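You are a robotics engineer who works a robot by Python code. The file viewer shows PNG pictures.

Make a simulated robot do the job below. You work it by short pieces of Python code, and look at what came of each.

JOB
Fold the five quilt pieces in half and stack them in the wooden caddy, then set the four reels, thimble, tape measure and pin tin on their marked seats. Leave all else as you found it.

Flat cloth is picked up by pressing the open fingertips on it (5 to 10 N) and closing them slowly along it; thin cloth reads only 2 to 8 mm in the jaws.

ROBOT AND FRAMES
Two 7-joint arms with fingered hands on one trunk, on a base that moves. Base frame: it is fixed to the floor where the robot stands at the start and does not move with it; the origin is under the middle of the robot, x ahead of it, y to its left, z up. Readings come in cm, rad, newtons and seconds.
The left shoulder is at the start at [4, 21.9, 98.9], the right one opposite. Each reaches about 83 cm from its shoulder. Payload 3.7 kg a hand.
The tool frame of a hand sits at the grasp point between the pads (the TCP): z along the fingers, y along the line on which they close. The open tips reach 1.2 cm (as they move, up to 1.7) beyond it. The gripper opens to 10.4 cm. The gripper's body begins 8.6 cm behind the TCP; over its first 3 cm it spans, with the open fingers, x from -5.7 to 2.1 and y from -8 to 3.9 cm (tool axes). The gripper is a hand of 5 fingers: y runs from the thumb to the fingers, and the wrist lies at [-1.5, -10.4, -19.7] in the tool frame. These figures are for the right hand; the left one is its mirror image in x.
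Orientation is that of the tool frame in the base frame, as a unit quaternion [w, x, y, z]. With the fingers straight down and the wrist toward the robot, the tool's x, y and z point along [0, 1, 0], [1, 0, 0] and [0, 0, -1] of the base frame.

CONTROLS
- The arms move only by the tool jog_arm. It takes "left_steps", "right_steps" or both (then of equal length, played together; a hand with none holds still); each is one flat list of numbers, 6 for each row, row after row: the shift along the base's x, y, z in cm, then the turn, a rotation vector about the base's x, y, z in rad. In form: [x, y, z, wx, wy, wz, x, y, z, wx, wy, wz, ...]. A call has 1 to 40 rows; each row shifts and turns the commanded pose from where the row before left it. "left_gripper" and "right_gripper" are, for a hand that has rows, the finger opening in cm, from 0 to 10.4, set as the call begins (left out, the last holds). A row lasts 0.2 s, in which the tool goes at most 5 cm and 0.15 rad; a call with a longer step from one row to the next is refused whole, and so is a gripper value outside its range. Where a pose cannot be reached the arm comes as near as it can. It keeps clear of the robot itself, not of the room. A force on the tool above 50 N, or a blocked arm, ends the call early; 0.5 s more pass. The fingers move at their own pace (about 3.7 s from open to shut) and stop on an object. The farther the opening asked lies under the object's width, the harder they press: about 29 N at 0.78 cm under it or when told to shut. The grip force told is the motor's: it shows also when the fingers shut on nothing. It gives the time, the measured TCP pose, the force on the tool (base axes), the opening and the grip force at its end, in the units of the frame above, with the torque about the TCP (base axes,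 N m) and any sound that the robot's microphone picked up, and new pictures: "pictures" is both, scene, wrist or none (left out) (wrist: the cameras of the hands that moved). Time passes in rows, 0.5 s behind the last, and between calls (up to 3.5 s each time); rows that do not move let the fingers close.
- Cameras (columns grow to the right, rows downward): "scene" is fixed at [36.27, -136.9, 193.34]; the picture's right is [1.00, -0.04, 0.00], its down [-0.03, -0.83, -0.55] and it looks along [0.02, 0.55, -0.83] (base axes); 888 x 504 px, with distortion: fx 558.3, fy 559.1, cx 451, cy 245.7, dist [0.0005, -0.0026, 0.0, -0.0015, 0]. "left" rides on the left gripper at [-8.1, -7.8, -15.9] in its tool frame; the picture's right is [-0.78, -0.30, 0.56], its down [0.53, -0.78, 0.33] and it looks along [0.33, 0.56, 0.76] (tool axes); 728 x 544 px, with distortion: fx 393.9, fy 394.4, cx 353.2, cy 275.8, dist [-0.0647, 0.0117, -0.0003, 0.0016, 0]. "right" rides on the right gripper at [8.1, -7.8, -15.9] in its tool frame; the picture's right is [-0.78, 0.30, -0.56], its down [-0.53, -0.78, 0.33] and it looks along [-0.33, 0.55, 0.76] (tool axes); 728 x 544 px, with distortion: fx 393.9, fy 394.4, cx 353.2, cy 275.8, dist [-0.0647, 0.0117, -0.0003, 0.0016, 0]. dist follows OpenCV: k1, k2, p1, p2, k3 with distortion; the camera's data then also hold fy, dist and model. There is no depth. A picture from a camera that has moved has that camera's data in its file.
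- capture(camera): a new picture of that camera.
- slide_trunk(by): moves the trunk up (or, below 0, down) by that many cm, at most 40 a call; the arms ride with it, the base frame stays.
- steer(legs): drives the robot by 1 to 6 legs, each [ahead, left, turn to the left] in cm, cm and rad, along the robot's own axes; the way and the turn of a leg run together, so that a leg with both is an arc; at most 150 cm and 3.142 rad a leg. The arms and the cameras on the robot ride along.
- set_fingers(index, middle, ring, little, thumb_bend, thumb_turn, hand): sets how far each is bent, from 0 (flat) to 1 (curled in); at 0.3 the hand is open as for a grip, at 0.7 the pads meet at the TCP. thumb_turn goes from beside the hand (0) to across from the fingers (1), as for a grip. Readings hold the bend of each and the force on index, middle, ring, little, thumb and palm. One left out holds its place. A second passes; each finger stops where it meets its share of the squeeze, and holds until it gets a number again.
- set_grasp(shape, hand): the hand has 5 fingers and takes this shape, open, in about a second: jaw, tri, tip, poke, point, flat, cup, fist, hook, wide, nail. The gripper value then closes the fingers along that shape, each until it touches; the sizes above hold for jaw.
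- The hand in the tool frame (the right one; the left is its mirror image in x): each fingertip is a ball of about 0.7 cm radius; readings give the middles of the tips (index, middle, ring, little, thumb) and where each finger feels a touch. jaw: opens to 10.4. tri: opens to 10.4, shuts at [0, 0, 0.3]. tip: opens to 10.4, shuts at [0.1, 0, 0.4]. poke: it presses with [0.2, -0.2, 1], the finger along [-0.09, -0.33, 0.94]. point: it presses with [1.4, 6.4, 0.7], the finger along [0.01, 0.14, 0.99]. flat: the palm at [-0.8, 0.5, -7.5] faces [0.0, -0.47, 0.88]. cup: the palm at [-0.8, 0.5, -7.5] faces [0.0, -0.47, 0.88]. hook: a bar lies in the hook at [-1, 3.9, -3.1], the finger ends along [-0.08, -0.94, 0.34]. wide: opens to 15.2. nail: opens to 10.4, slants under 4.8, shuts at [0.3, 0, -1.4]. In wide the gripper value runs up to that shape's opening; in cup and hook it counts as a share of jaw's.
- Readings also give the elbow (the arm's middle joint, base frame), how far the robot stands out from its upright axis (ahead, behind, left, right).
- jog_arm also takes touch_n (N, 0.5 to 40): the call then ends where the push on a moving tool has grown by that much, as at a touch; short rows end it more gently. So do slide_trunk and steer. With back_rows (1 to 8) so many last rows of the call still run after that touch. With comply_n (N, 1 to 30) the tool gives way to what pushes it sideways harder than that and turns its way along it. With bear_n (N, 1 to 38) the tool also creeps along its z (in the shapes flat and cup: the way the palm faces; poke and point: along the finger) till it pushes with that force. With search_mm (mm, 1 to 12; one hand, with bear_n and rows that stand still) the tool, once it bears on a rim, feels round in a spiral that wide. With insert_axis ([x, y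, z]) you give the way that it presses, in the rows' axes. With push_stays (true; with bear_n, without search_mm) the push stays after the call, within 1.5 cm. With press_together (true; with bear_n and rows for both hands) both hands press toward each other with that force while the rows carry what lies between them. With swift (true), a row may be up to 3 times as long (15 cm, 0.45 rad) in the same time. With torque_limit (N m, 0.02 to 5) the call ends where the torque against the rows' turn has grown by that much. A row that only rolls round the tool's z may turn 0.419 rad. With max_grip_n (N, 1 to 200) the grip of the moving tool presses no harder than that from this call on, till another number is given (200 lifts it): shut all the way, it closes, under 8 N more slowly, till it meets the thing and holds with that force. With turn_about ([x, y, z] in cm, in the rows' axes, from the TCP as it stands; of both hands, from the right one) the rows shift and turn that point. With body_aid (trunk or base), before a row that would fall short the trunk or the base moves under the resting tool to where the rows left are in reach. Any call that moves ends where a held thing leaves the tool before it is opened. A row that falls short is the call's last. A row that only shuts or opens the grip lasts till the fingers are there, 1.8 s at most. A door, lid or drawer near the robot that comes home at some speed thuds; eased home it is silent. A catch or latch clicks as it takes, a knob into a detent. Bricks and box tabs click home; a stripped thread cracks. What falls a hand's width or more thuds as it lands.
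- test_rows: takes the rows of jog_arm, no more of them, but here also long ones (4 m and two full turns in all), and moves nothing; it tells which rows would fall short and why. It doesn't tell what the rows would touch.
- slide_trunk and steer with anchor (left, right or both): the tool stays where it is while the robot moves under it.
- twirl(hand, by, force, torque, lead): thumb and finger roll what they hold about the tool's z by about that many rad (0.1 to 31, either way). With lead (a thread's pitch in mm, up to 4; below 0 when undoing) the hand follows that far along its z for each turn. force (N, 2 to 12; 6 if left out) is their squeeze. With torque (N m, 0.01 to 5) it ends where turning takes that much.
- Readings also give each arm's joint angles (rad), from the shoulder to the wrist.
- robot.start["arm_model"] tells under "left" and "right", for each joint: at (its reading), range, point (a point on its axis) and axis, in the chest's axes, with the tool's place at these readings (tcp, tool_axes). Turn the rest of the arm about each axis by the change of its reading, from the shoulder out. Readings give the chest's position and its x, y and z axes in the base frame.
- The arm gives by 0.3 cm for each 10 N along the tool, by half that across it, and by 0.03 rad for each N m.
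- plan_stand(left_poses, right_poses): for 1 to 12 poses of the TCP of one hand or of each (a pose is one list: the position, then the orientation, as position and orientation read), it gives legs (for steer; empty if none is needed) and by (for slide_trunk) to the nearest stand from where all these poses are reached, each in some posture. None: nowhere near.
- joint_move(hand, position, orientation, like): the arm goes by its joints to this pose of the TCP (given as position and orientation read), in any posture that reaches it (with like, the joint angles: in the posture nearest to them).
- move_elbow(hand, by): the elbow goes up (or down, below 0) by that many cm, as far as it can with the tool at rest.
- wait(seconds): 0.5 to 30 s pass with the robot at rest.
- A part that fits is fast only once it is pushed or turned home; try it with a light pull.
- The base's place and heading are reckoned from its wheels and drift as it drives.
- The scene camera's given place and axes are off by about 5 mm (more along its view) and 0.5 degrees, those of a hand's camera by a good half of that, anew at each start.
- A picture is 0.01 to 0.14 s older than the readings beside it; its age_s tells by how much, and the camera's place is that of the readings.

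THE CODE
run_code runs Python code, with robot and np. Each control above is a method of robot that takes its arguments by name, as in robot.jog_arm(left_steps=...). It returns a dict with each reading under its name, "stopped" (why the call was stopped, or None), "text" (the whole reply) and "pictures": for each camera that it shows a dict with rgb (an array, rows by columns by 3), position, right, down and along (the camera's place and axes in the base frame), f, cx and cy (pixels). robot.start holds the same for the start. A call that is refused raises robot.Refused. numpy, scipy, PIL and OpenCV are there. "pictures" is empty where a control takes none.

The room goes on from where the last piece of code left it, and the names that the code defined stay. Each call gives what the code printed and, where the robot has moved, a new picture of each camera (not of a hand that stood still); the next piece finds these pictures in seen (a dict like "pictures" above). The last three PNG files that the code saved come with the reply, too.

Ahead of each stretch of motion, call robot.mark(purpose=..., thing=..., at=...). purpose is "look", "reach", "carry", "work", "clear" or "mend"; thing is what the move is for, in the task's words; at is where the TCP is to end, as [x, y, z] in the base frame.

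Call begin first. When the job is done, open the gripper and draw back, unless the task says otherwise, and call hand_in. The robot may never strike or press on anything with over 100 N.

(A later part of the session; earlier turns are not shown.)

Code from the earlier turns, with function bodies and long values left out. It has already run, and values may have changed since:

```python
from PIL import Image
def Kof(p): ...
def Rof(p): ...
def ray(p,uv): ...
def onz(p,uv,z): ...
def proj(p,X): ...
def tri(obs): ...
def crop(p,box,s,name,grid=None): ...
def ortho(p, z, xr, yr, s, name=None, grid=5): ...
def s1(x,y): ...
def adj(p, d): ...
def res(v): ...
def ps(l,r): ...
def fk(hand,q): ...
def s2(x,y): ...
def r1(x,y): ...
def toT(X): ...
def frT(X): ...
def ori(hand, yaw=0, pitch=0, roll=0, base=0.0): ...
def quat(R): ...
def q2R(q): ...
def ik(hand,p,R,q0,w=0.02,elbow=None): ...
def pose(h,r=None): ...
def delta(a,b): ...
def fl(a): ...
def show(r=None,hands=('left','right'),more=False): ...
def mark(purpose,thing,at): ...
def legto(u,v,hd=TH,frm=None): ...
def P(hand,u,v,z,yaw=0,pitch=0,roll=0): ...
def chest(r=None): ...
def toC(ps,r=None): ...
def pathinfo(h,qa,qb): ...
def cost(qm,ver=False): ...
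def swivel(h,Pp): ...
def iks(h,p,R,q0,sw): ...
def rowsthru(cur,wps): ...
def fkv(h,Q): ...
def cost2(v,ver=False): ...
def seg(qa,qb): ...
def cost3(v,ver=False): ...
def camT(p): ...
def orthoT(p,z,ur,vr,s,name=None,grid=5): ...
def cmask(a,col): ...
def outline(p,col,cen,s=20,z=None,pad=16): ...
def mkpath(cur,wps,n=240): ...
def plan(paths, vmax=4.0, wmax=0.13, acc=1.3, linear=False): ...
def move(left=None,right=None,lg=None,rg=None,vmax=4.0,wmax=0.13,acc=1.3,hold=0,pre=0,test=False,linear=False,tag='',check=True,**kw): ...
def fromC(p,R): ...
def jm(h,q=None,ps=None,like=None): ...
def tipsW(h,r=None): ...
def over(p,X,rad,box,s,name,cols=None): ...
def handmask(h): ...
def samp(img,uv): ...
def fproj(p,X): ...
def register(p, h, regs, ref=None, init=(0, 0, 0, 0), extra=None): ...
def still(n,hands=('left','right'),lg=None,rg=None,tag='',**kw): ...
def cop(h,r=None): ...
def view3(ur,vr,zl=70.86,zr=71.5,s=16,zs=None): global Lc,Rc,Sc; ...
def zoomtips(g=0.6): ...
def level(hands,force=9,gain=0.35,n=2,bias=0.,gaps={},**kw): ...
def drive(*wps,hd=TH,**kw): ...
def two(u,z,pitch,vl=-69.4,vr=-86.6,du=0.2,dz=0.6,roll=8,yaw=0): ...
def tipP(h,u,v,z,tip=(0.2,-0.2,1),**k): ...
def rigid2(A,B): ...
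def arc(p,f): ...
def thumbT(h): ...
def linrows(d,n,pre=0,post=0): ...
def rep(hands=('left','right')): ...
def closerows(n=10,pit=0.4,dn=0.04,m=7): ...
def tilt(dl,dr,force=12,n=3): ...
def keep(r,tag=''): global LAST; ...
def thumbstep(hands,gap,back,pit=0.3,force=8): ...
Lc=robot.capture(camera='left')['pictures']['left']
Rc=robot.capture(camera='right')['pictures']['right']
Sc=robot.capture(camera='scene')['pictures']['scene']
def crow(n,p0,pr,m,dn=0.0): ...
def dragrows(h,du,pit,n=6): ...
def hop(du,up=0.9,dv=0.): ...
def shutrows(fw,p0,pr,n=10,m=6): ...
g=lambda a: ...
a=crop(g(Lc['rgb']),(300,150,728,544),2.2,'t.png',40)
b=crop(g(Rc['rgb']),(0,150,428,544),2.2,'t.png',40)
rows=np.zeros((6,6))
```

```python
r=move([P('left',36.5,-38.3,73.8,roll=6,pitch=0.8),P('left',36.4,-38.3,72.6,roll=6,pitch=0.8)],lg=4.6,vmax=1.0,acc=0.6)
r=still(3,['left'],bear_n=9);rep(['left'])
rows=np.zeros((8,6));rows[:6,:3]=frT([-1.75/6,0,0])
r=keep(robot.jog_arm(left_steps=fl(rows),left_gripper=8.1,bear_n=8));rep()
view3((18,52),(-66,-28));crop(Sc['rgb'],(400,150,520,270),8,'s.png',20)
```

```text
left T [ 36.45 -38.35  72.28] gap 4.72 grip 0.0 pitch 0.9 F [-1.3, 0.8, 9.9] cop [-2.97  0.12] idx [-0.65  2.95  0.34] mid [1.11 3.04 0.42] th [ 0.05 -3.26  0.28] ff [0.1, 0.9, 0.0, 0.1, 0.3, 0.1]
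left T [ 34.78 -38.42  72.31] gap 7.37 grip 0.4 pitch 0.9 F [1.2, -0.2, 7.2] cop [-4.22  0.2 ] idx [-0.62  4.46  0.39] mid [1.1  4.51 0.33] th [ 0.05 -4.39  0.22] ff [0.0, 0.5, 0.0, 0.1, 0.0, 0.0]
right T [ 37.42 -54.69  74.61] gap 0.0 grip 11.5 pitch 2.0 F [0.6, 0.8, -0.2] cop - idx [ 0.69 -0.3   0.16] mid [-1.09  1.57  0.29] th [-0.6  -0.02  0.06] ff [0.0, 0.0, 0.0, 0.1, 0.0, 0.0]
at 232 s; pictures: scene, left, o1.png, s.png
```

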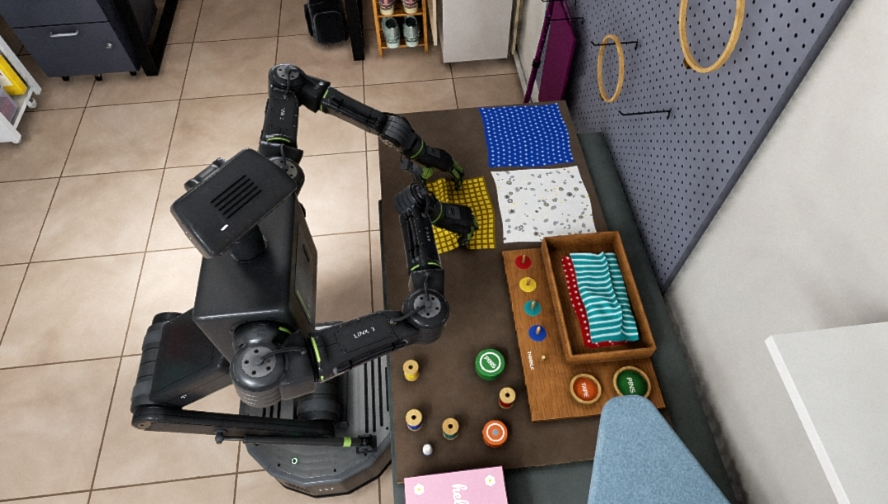

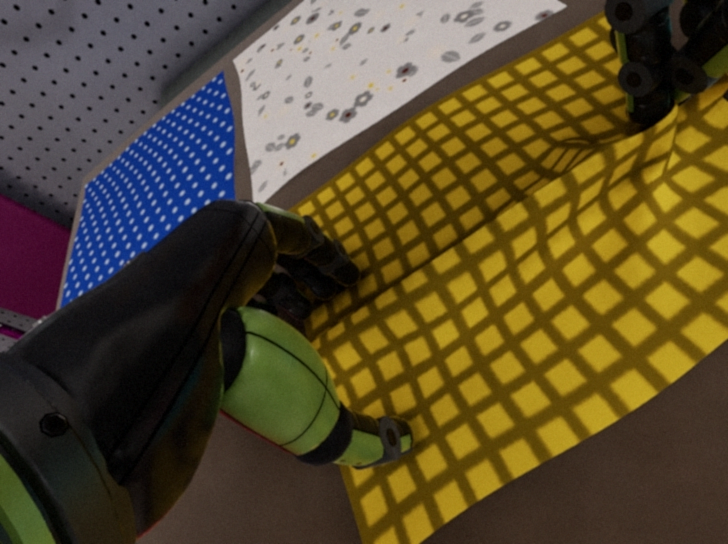

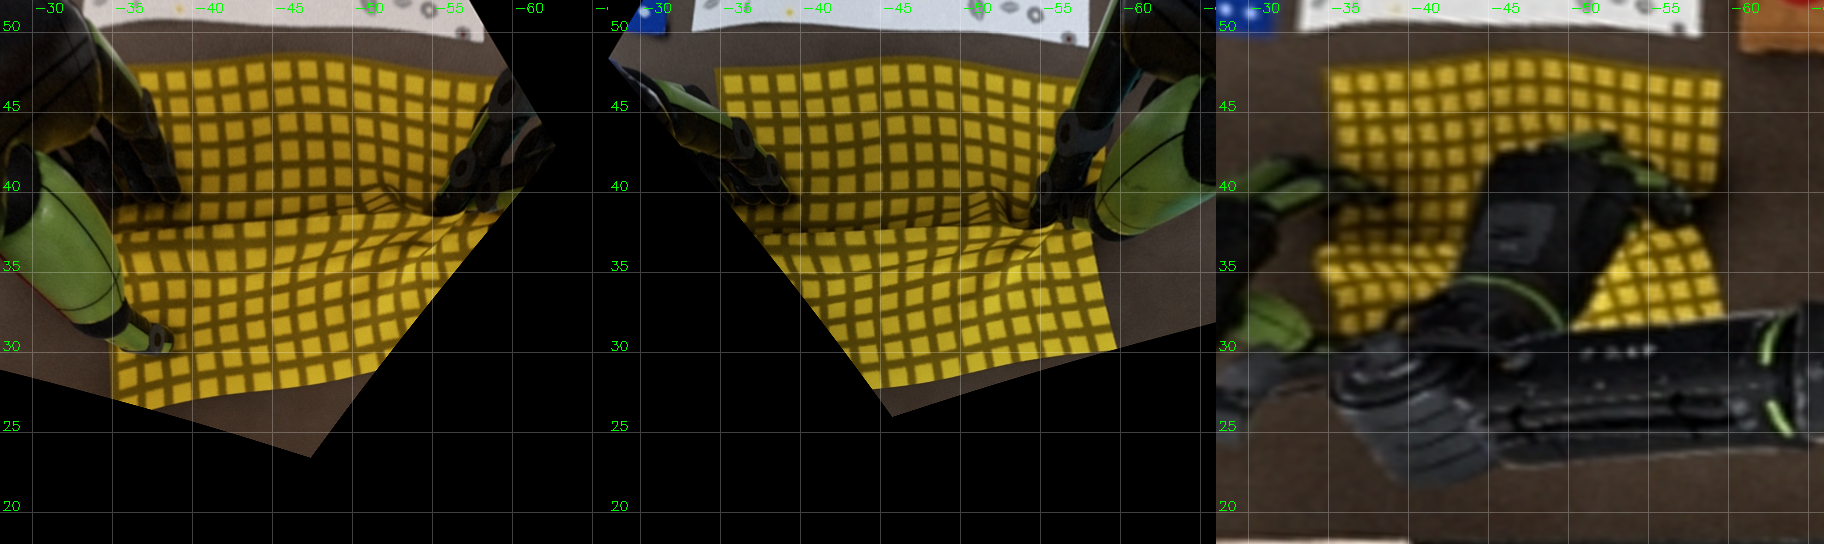

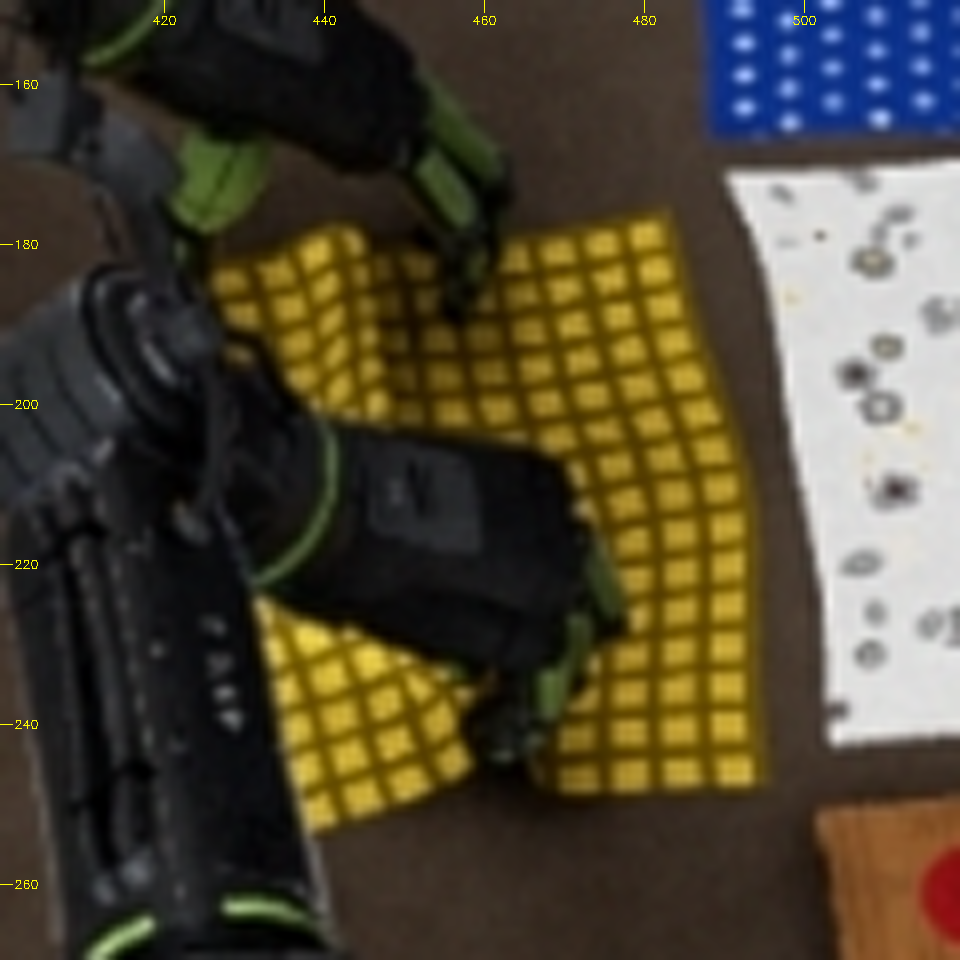

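```python
p0=toT(pose('left')[0]);pr=toT(pose('right')[0])
WL=[P('left',p0[0],-38.4,74.7,roll=5,pitch=0.8),P('left',36.2,-38.4,74.9,roll=3,pitch=0.8),P('left',37.1,-38.4,74.6,roll=2,pitch=0.8)]
WR=[P('right',pr[0],pr[1],pr[2],roll=9,pitch=2),P('right',pr[0],pr[1],pr[2],roll=11,pitch=2),P('right',pr[0],pr[1],pr[2],roll=12,pitch=2)]
rl=np.zeros((7,6));rl[0]=delta(pose('left'),P('left',p0[0],-38.4,73.9,roll=6,pitch=0.9));rl[0,2]+=0.2
d=np.array(delta(P('left',p0[0],-38.4,73.9,roll=6,pitch=0.9),P('left',37.1,-38.4,74.5,roll=2,pitch=0.8)));rl[1:6]=d/5;rl[1:6,2]=[0.6,0,0,0,0]
rr=np.zeros((7,6));rr[:4,3:]=np.array(delta(pose('right'),WR[-1]))[3:]/4
r=keep(robot.jog_arm(left_steps=fl(rl),right_steps=fl(rr),left_gripper=3.2));rep()
r=move([P('left',37.1,-38.4,72.6,roll=2,pitch=0.8)],vmax=0.8,acc=0.5)
r=still(4,['left'],bear_n=8);rep()
view3((18,52),(-66,-28));zoomtips();crop(Sc['rgb'],(400,150,520,270),8,'s.png',20)
```

```text
!! stopped in row 3 (left hand): the held thing left the tool; the commanded pose is now the measured one
left T [ 35.28 -38.34  74.3 ] gap 4.21 grip 0.0 pitch 0.8 F [0.0, 0.4, -0.1] cop - idx [-0.65  2.56  0.38] mid [1.13 2.82 0.41] th [ 0.13 -2.68  0.17] ff [0.0, 0.0, 0.0, 0.1, 0.1, 0.1]
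right T [ 37.48 -54.72  74.6 ] gap 0.04 grip 11.9 pitch 2.4 F [0.2, 0.6, -0.2] cop - idx [ 0.7  -0.4   0.16] mid [-1.09  1.57  0.29] th [-0.6  -0.02  0.06] ff [0.1, 0.0, 0.1, 0.0, 0.0, 0.0]
left T [ 37.12 -38.46  72.26] gap 3.31 grip 0.0 pitch 1.0 F [-1.2, 0.3, 9.5] cop [-2.48  0.14] idx [-0.56  2.33  0.4 ] mid [1.12 2.28 0.41] th [ 0.09 -2.34  0.22] ff [0.0, 0.1, 0.0, 0.1, 0.5, 0.0]
right T [ 37.42 -54.75  74.62] gap 0.04 grip 12.2 pitch 2.4 F [0.3, 0.5, -0.3] cop - idx [ 0.7  -0.4   0.16] mid [-1.09  1.57  0.29] th [-0.6  -0.02  0.06] ff [0.0, 0.1, 0.0, 0.0, 0.0, 0.0]
at 235 s; pictures: scene, left, o1.png, t.png, s.png
```

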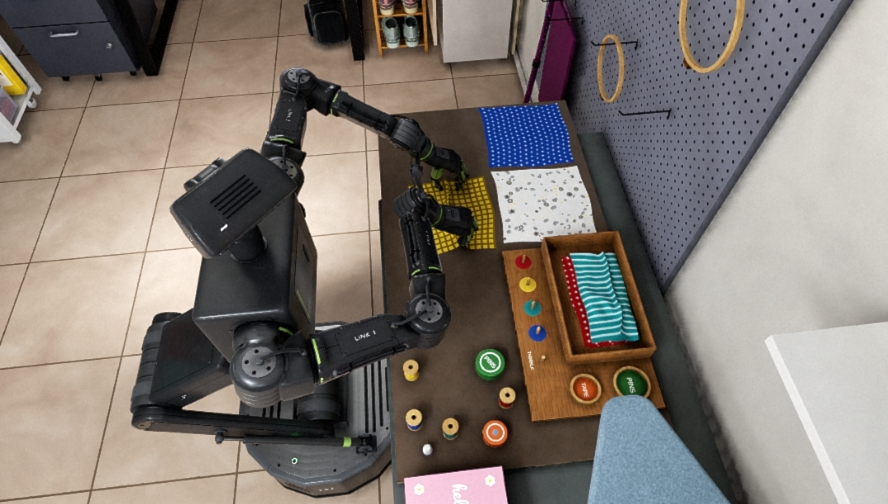

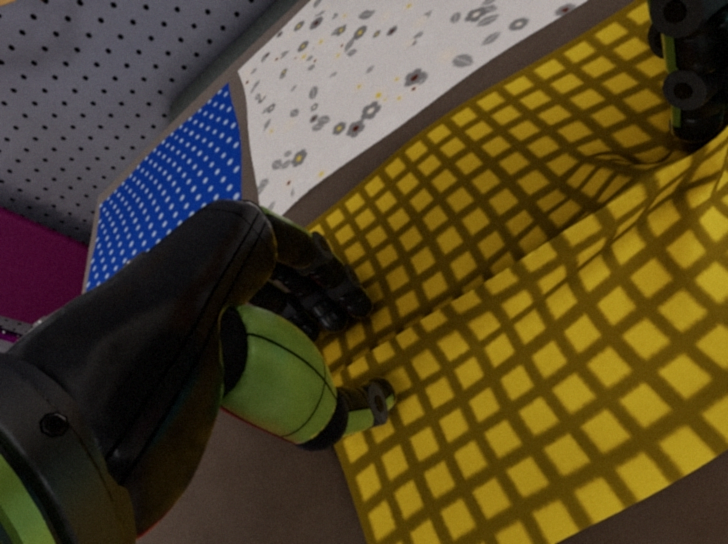

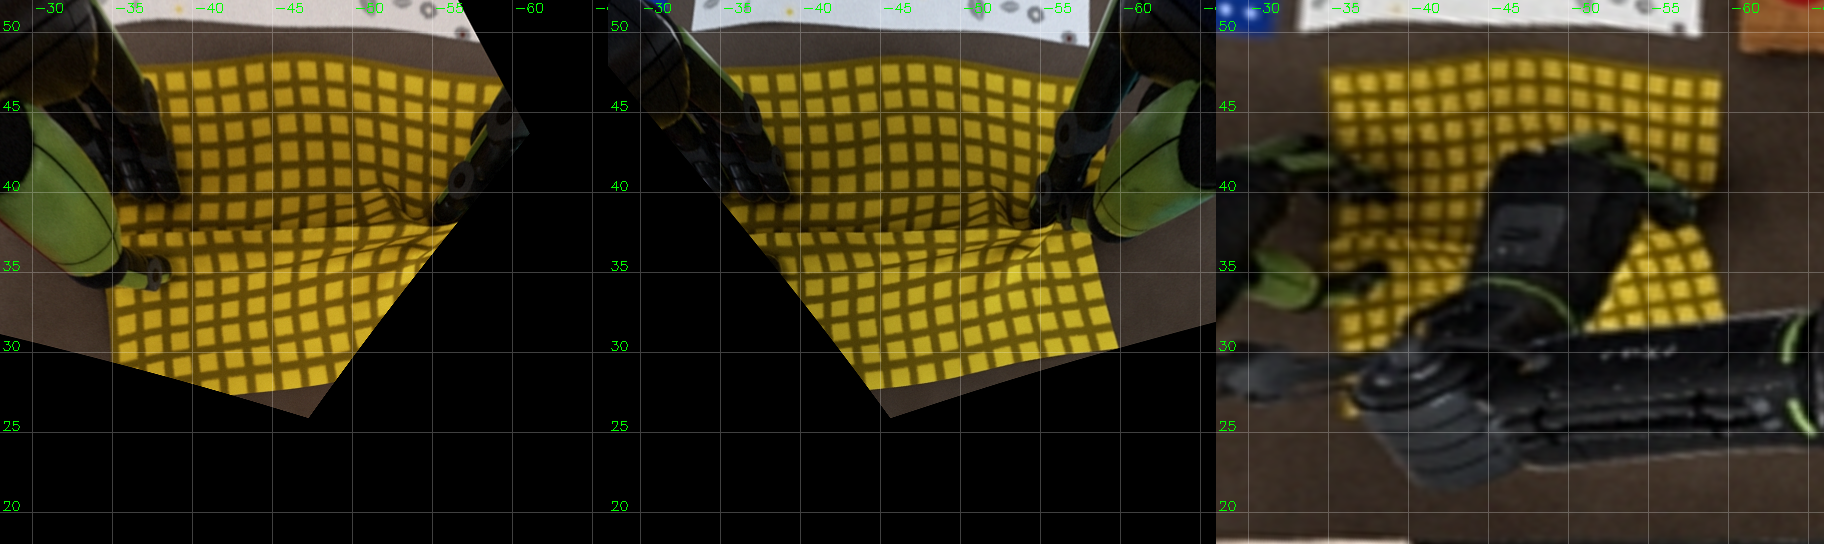

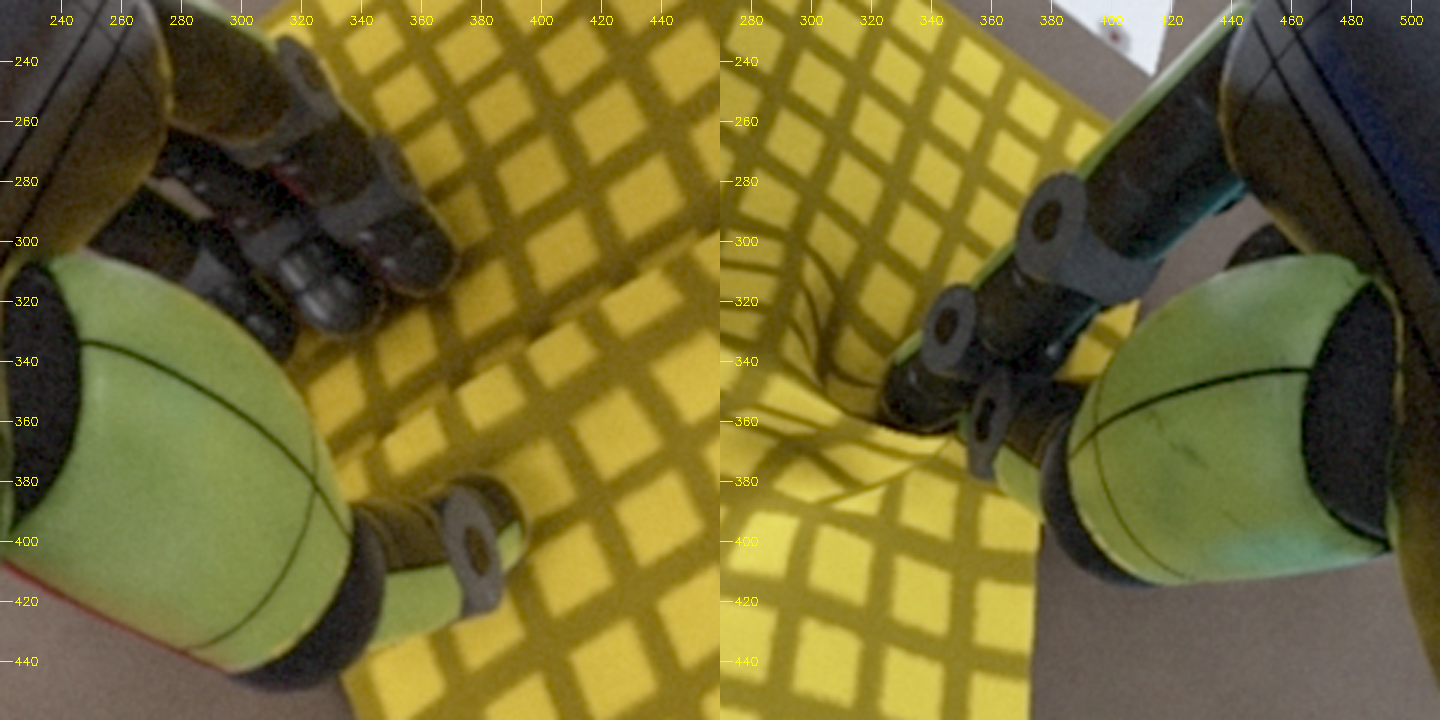

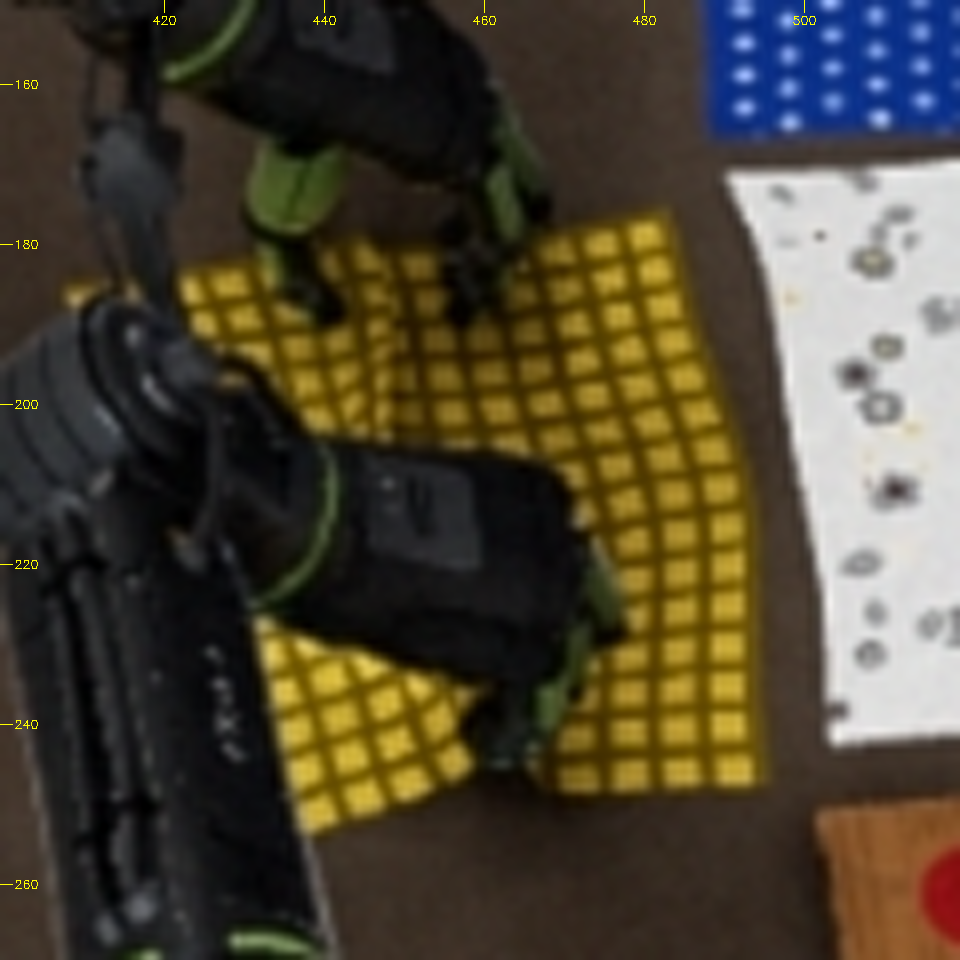

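```python
r=tilt(-1.7,None,force=10,n=3)
```

```text
left T [ 37.21 -38.44  72.26] gap 3.04 grip 0.1 pitch -0.6 F [-0.1, 1.0, 9.4] cop [-0.52  0.02] idx [-0.65  2.3   0.42] mid [1.12 2.23 0.41] th [ 0.02 -2.59  0.42] ff [0.1, 0.0, 0.1, 0.2, 0.0, 0.0]
at 236 s; pictures: scene
```

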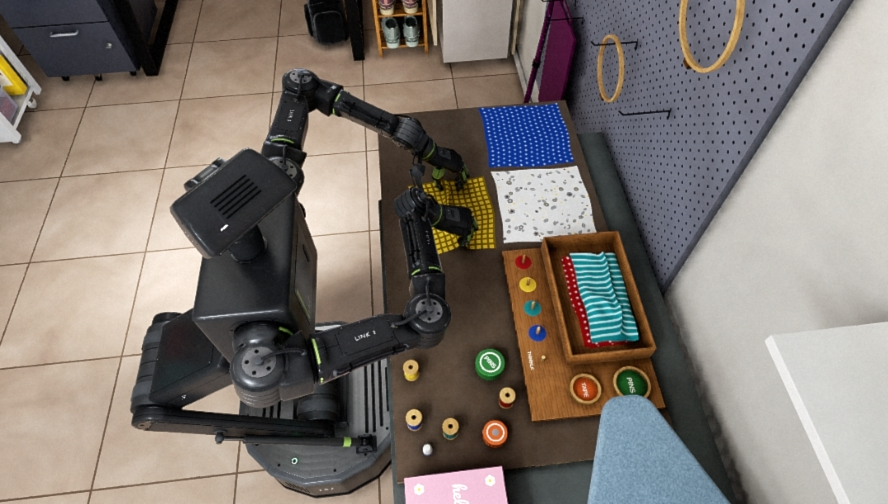

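```python
mark('work','yellow quilt piece',frT([37.2,-38.4,72.3]))
b=0.72
r=keep(robot.set_fingers(index=b,middle=b,ring=b,little=b,hand='left'));rep()
view3((18,52),(-66,-28));zoomtips()
```

```text
left T [ 37.41 -38.46  72.28] gap 2.65 grip 0.0 pitch 0.0 F [3.4, 0.8, 7.7] cop [ 2.08 -1.71] idx [-0.7   1.85  0.5 ] mid [1.09 0.88 0.19] th [-0.2  -2.37  0.29] ff [0.1, 0.0, 0.0, 0.0, 0.0, 0.0]
right T [ 37.47 -54.75  74.59] gap 0.04 grip 12.0 pitch 2.4 F [0.5, 0.7, -0.2] cop - idx [ 0.7  -0.4   0.16] mid [-1.09  1.57  0.29] th [-0.6  -0.02  0.06] ff [0.1, 0.1, 0.0, 0.0, 0.0, 0.1]
at 238 s; pictures: scene, left, o1.png, t.png
```

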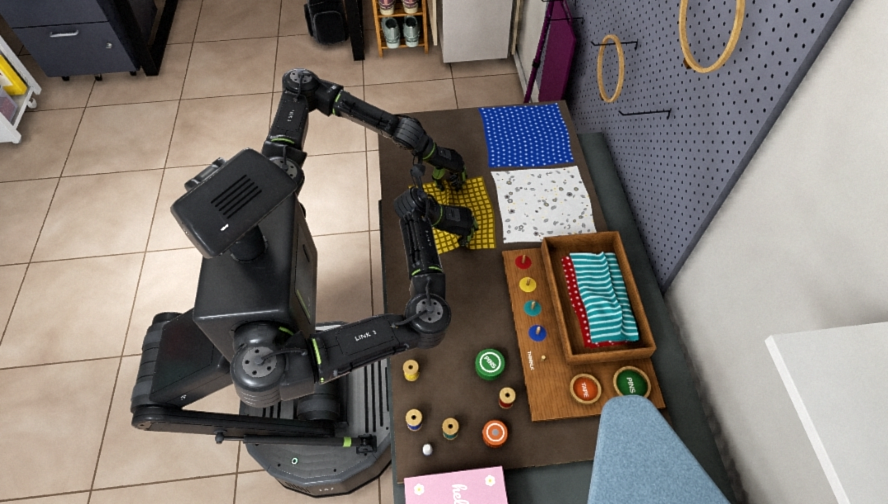

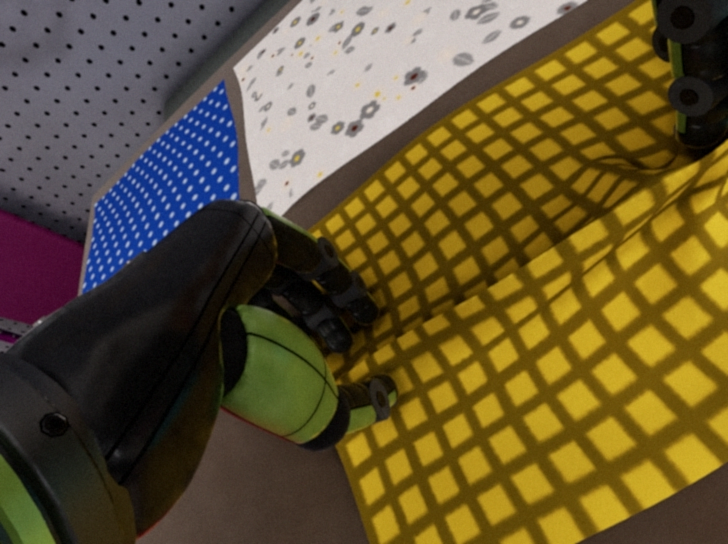

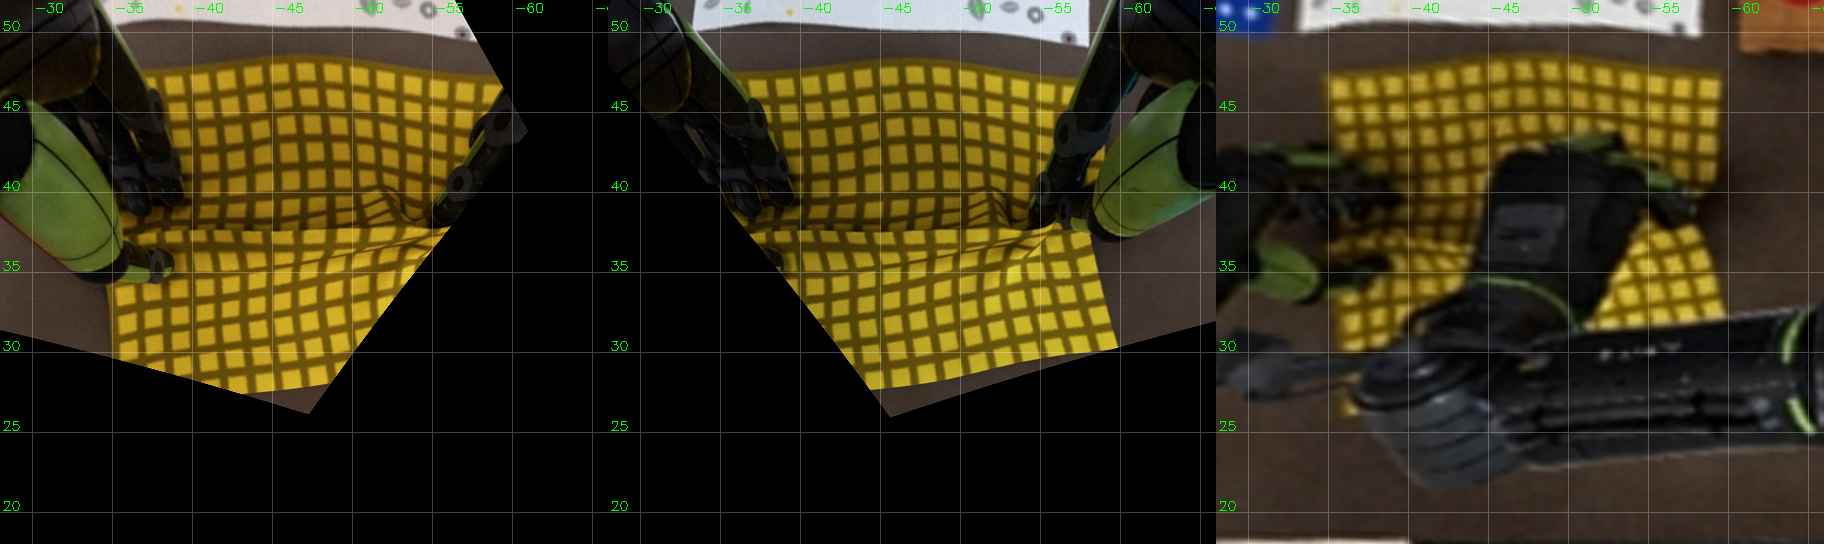

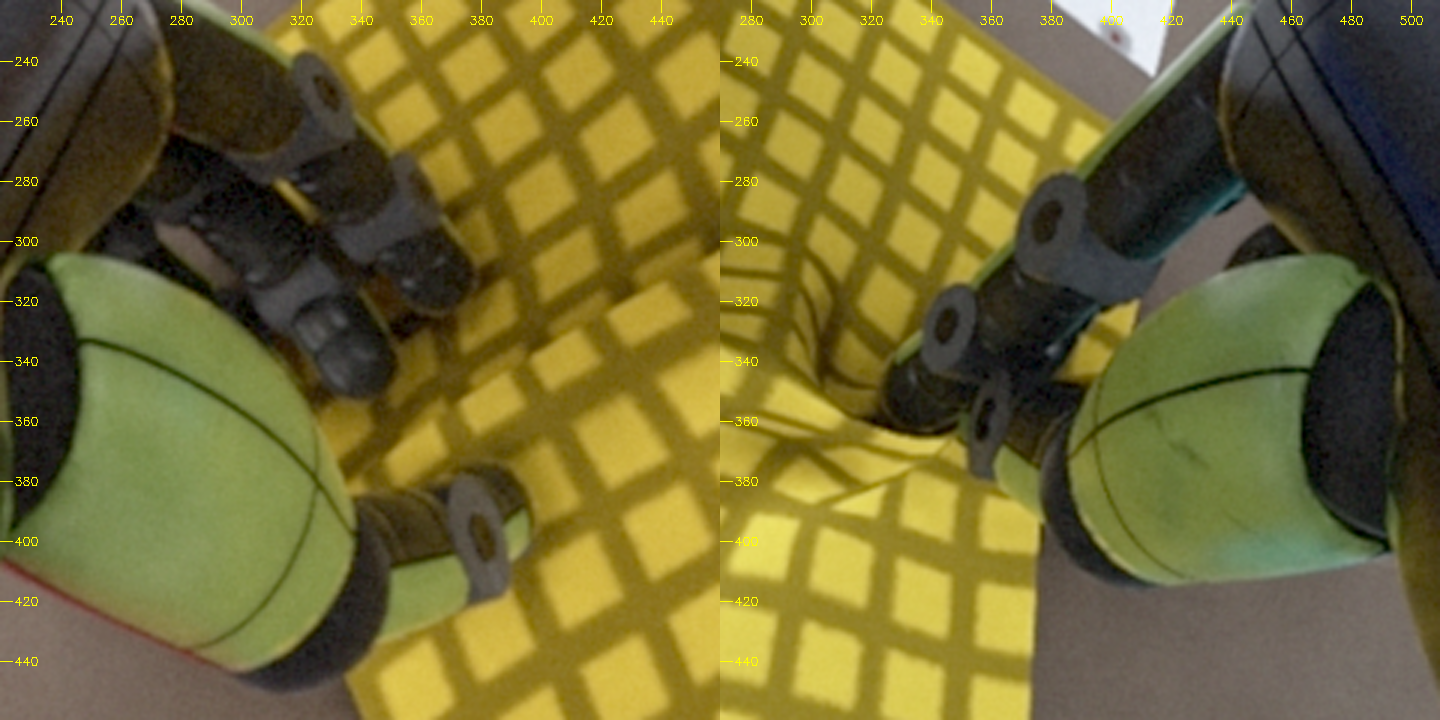

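```python
r=keep(robot.jog_arm(left_steps=shutrows(-0.9,0.0,0.1),left_gripper=0.,max_grip_n=12,bear_n=7));rep()
view3((18,52),(-66,-28));zoomtips()
```

```text
left T [ 36.48 -38.46  72.35] gap 0.23 grip 12.4 pitch 0.3 F [2.8, -0.2, 6.7] cop [-0.15  0.79] idx [-0.51  0.68  0.23] mid [1.12 0.33 0.53] th [-0.32 -0.26  0.11] ff [0.0, 0.1, 0.0, 0.0, 0.0, 0.0]
right T [ 37.47 -54.74  74.61] gap 0.04 grip 11.6 pitch 2.4 F [0.4, 0.7, -0.6] cop - idx [ 0.65 -0.31  0.22] mid [-1.09  1.57  0.29] th [-0.6  -0.02  0.06] ff [0.1, 0.1, 0.0, 0.0, 0.2, 0.0]
at 240 s; pictures: scene, left, o1.png, t.png
```

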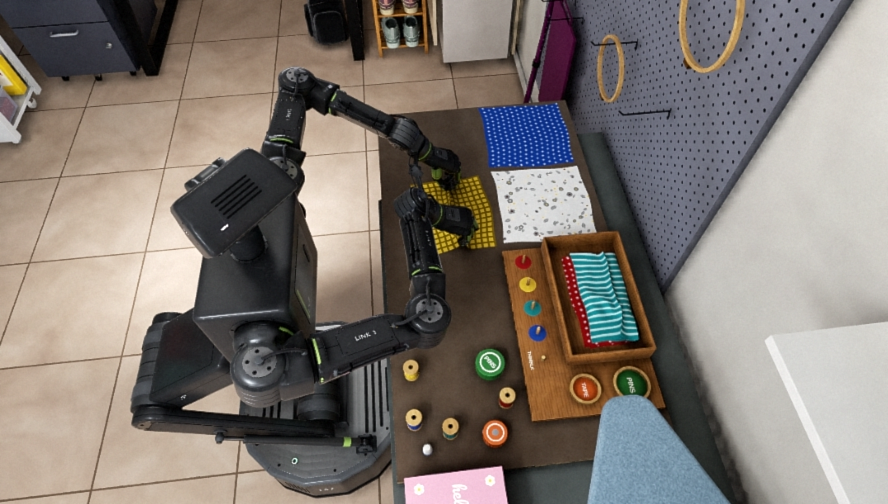

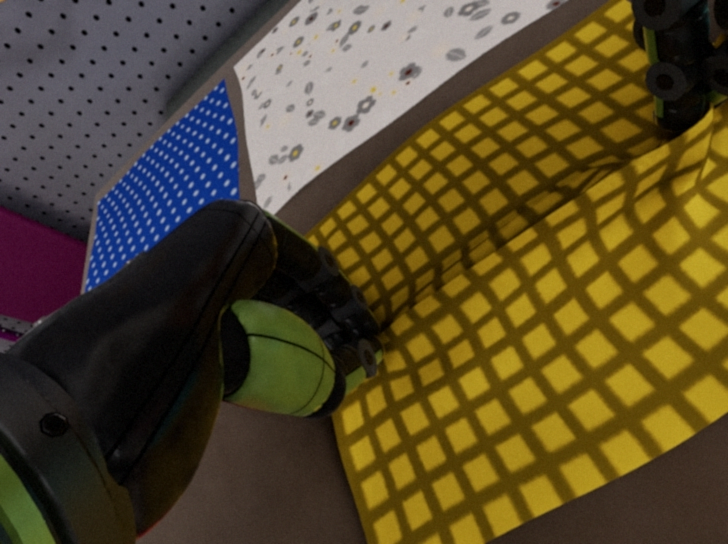

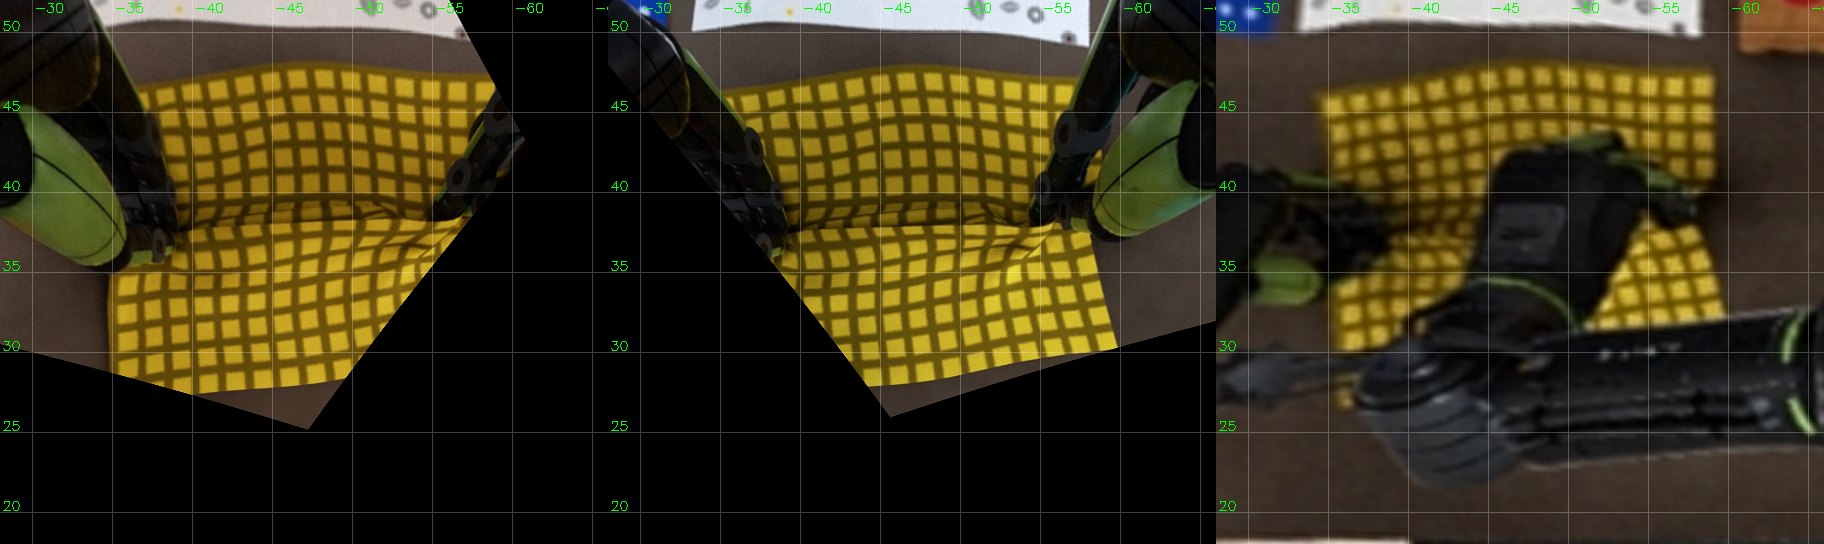

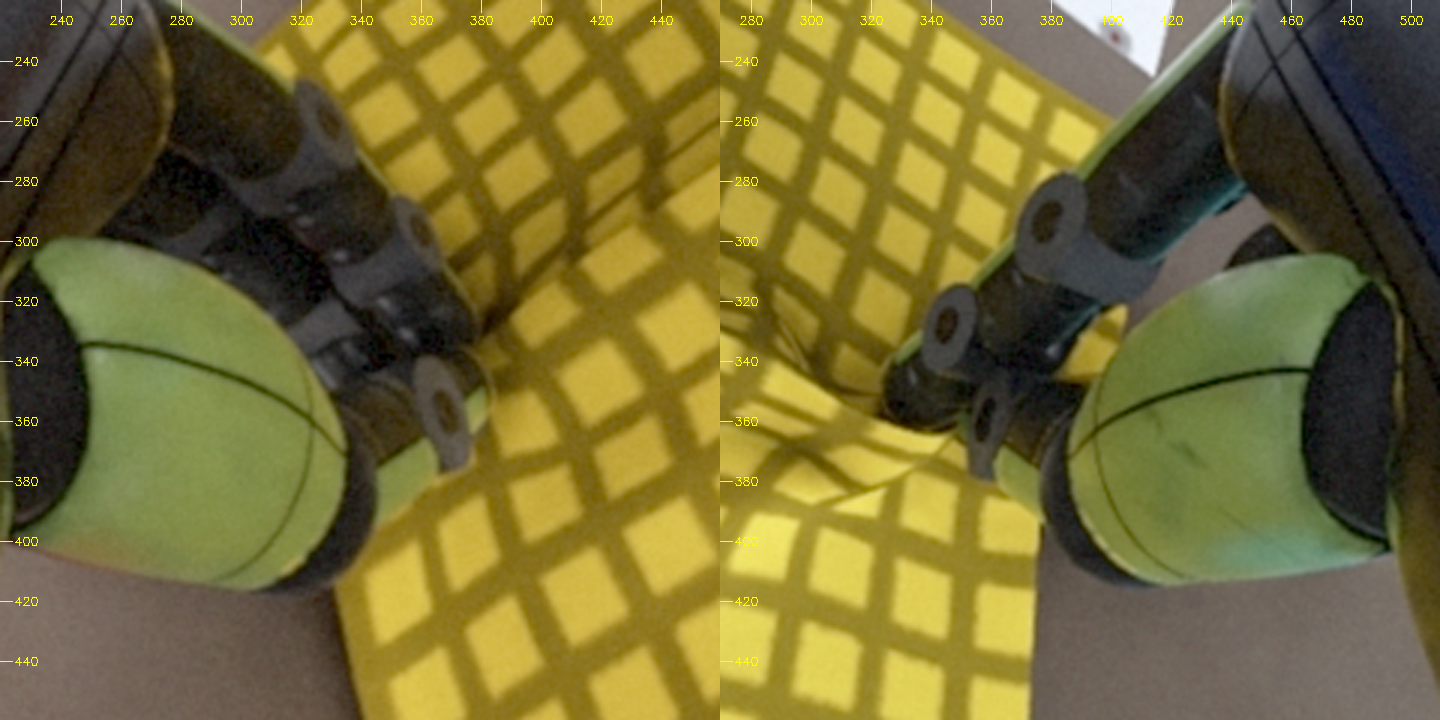

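```python
mark('carry','yellow quilt piece',frT([37.3,-46.4,77.5]))
r=move([P('left',37.0,-38.4,77.4,roll=7,pitch=2)],[P('right',37.3,-54.7,78.3,roll=11,pitch=2.4)],vmax=1.0,acc=0.4,hold=1,max_grip_n=12);rep()
view3((18,52),(-66,-28));crop(Sc['rgb'],(400,150,520,270),8,'s.png',20)
a=crop(g(Lc['rgb']),(300,150,728,544),2.2,'t.png',40);b=crop(g(Rc['rgb']),(0,150,428,544),2.2,'t.png',40);Image.fromarray(np.hstack([a,b])).save('t.png')
```

```text
!! stopped in row 8 (left hand): the held thing left the tool; the commanded pose is now the measured one
STOPPED stopped in row 8 (left hand): the held thing left the tool; the commanded pose is now the measured one
left T [ 36.74 -38.32  76.95] gap 0.0 grip 12.3 pitch 1.2 F [0.0, 0.4, -0.2] cop - idx [-0.62  1.06  0.28] mid [ 1.12 -0.43  0.24] th [-0.21  0.08  0.03] ff [0.0, 0.0, 0.1, 0.0, 0.1, 0.1]
right T [ 37.27 -54.71  78.32] gap 0.04 grip 12.1 pitch 2.3 F [0.8, 0.4, -0.2] cop - idx [ 0.64 -0.32  0.22] mid [-1.09  1.57  0.29] th [-0.6  -0.02  0.06] ff [0.0, 0.1, 0.0, 0.0, 0.0, 0.0]
at 242 s; pictures: scene, right, left, o1.png, s.png, t.png
```

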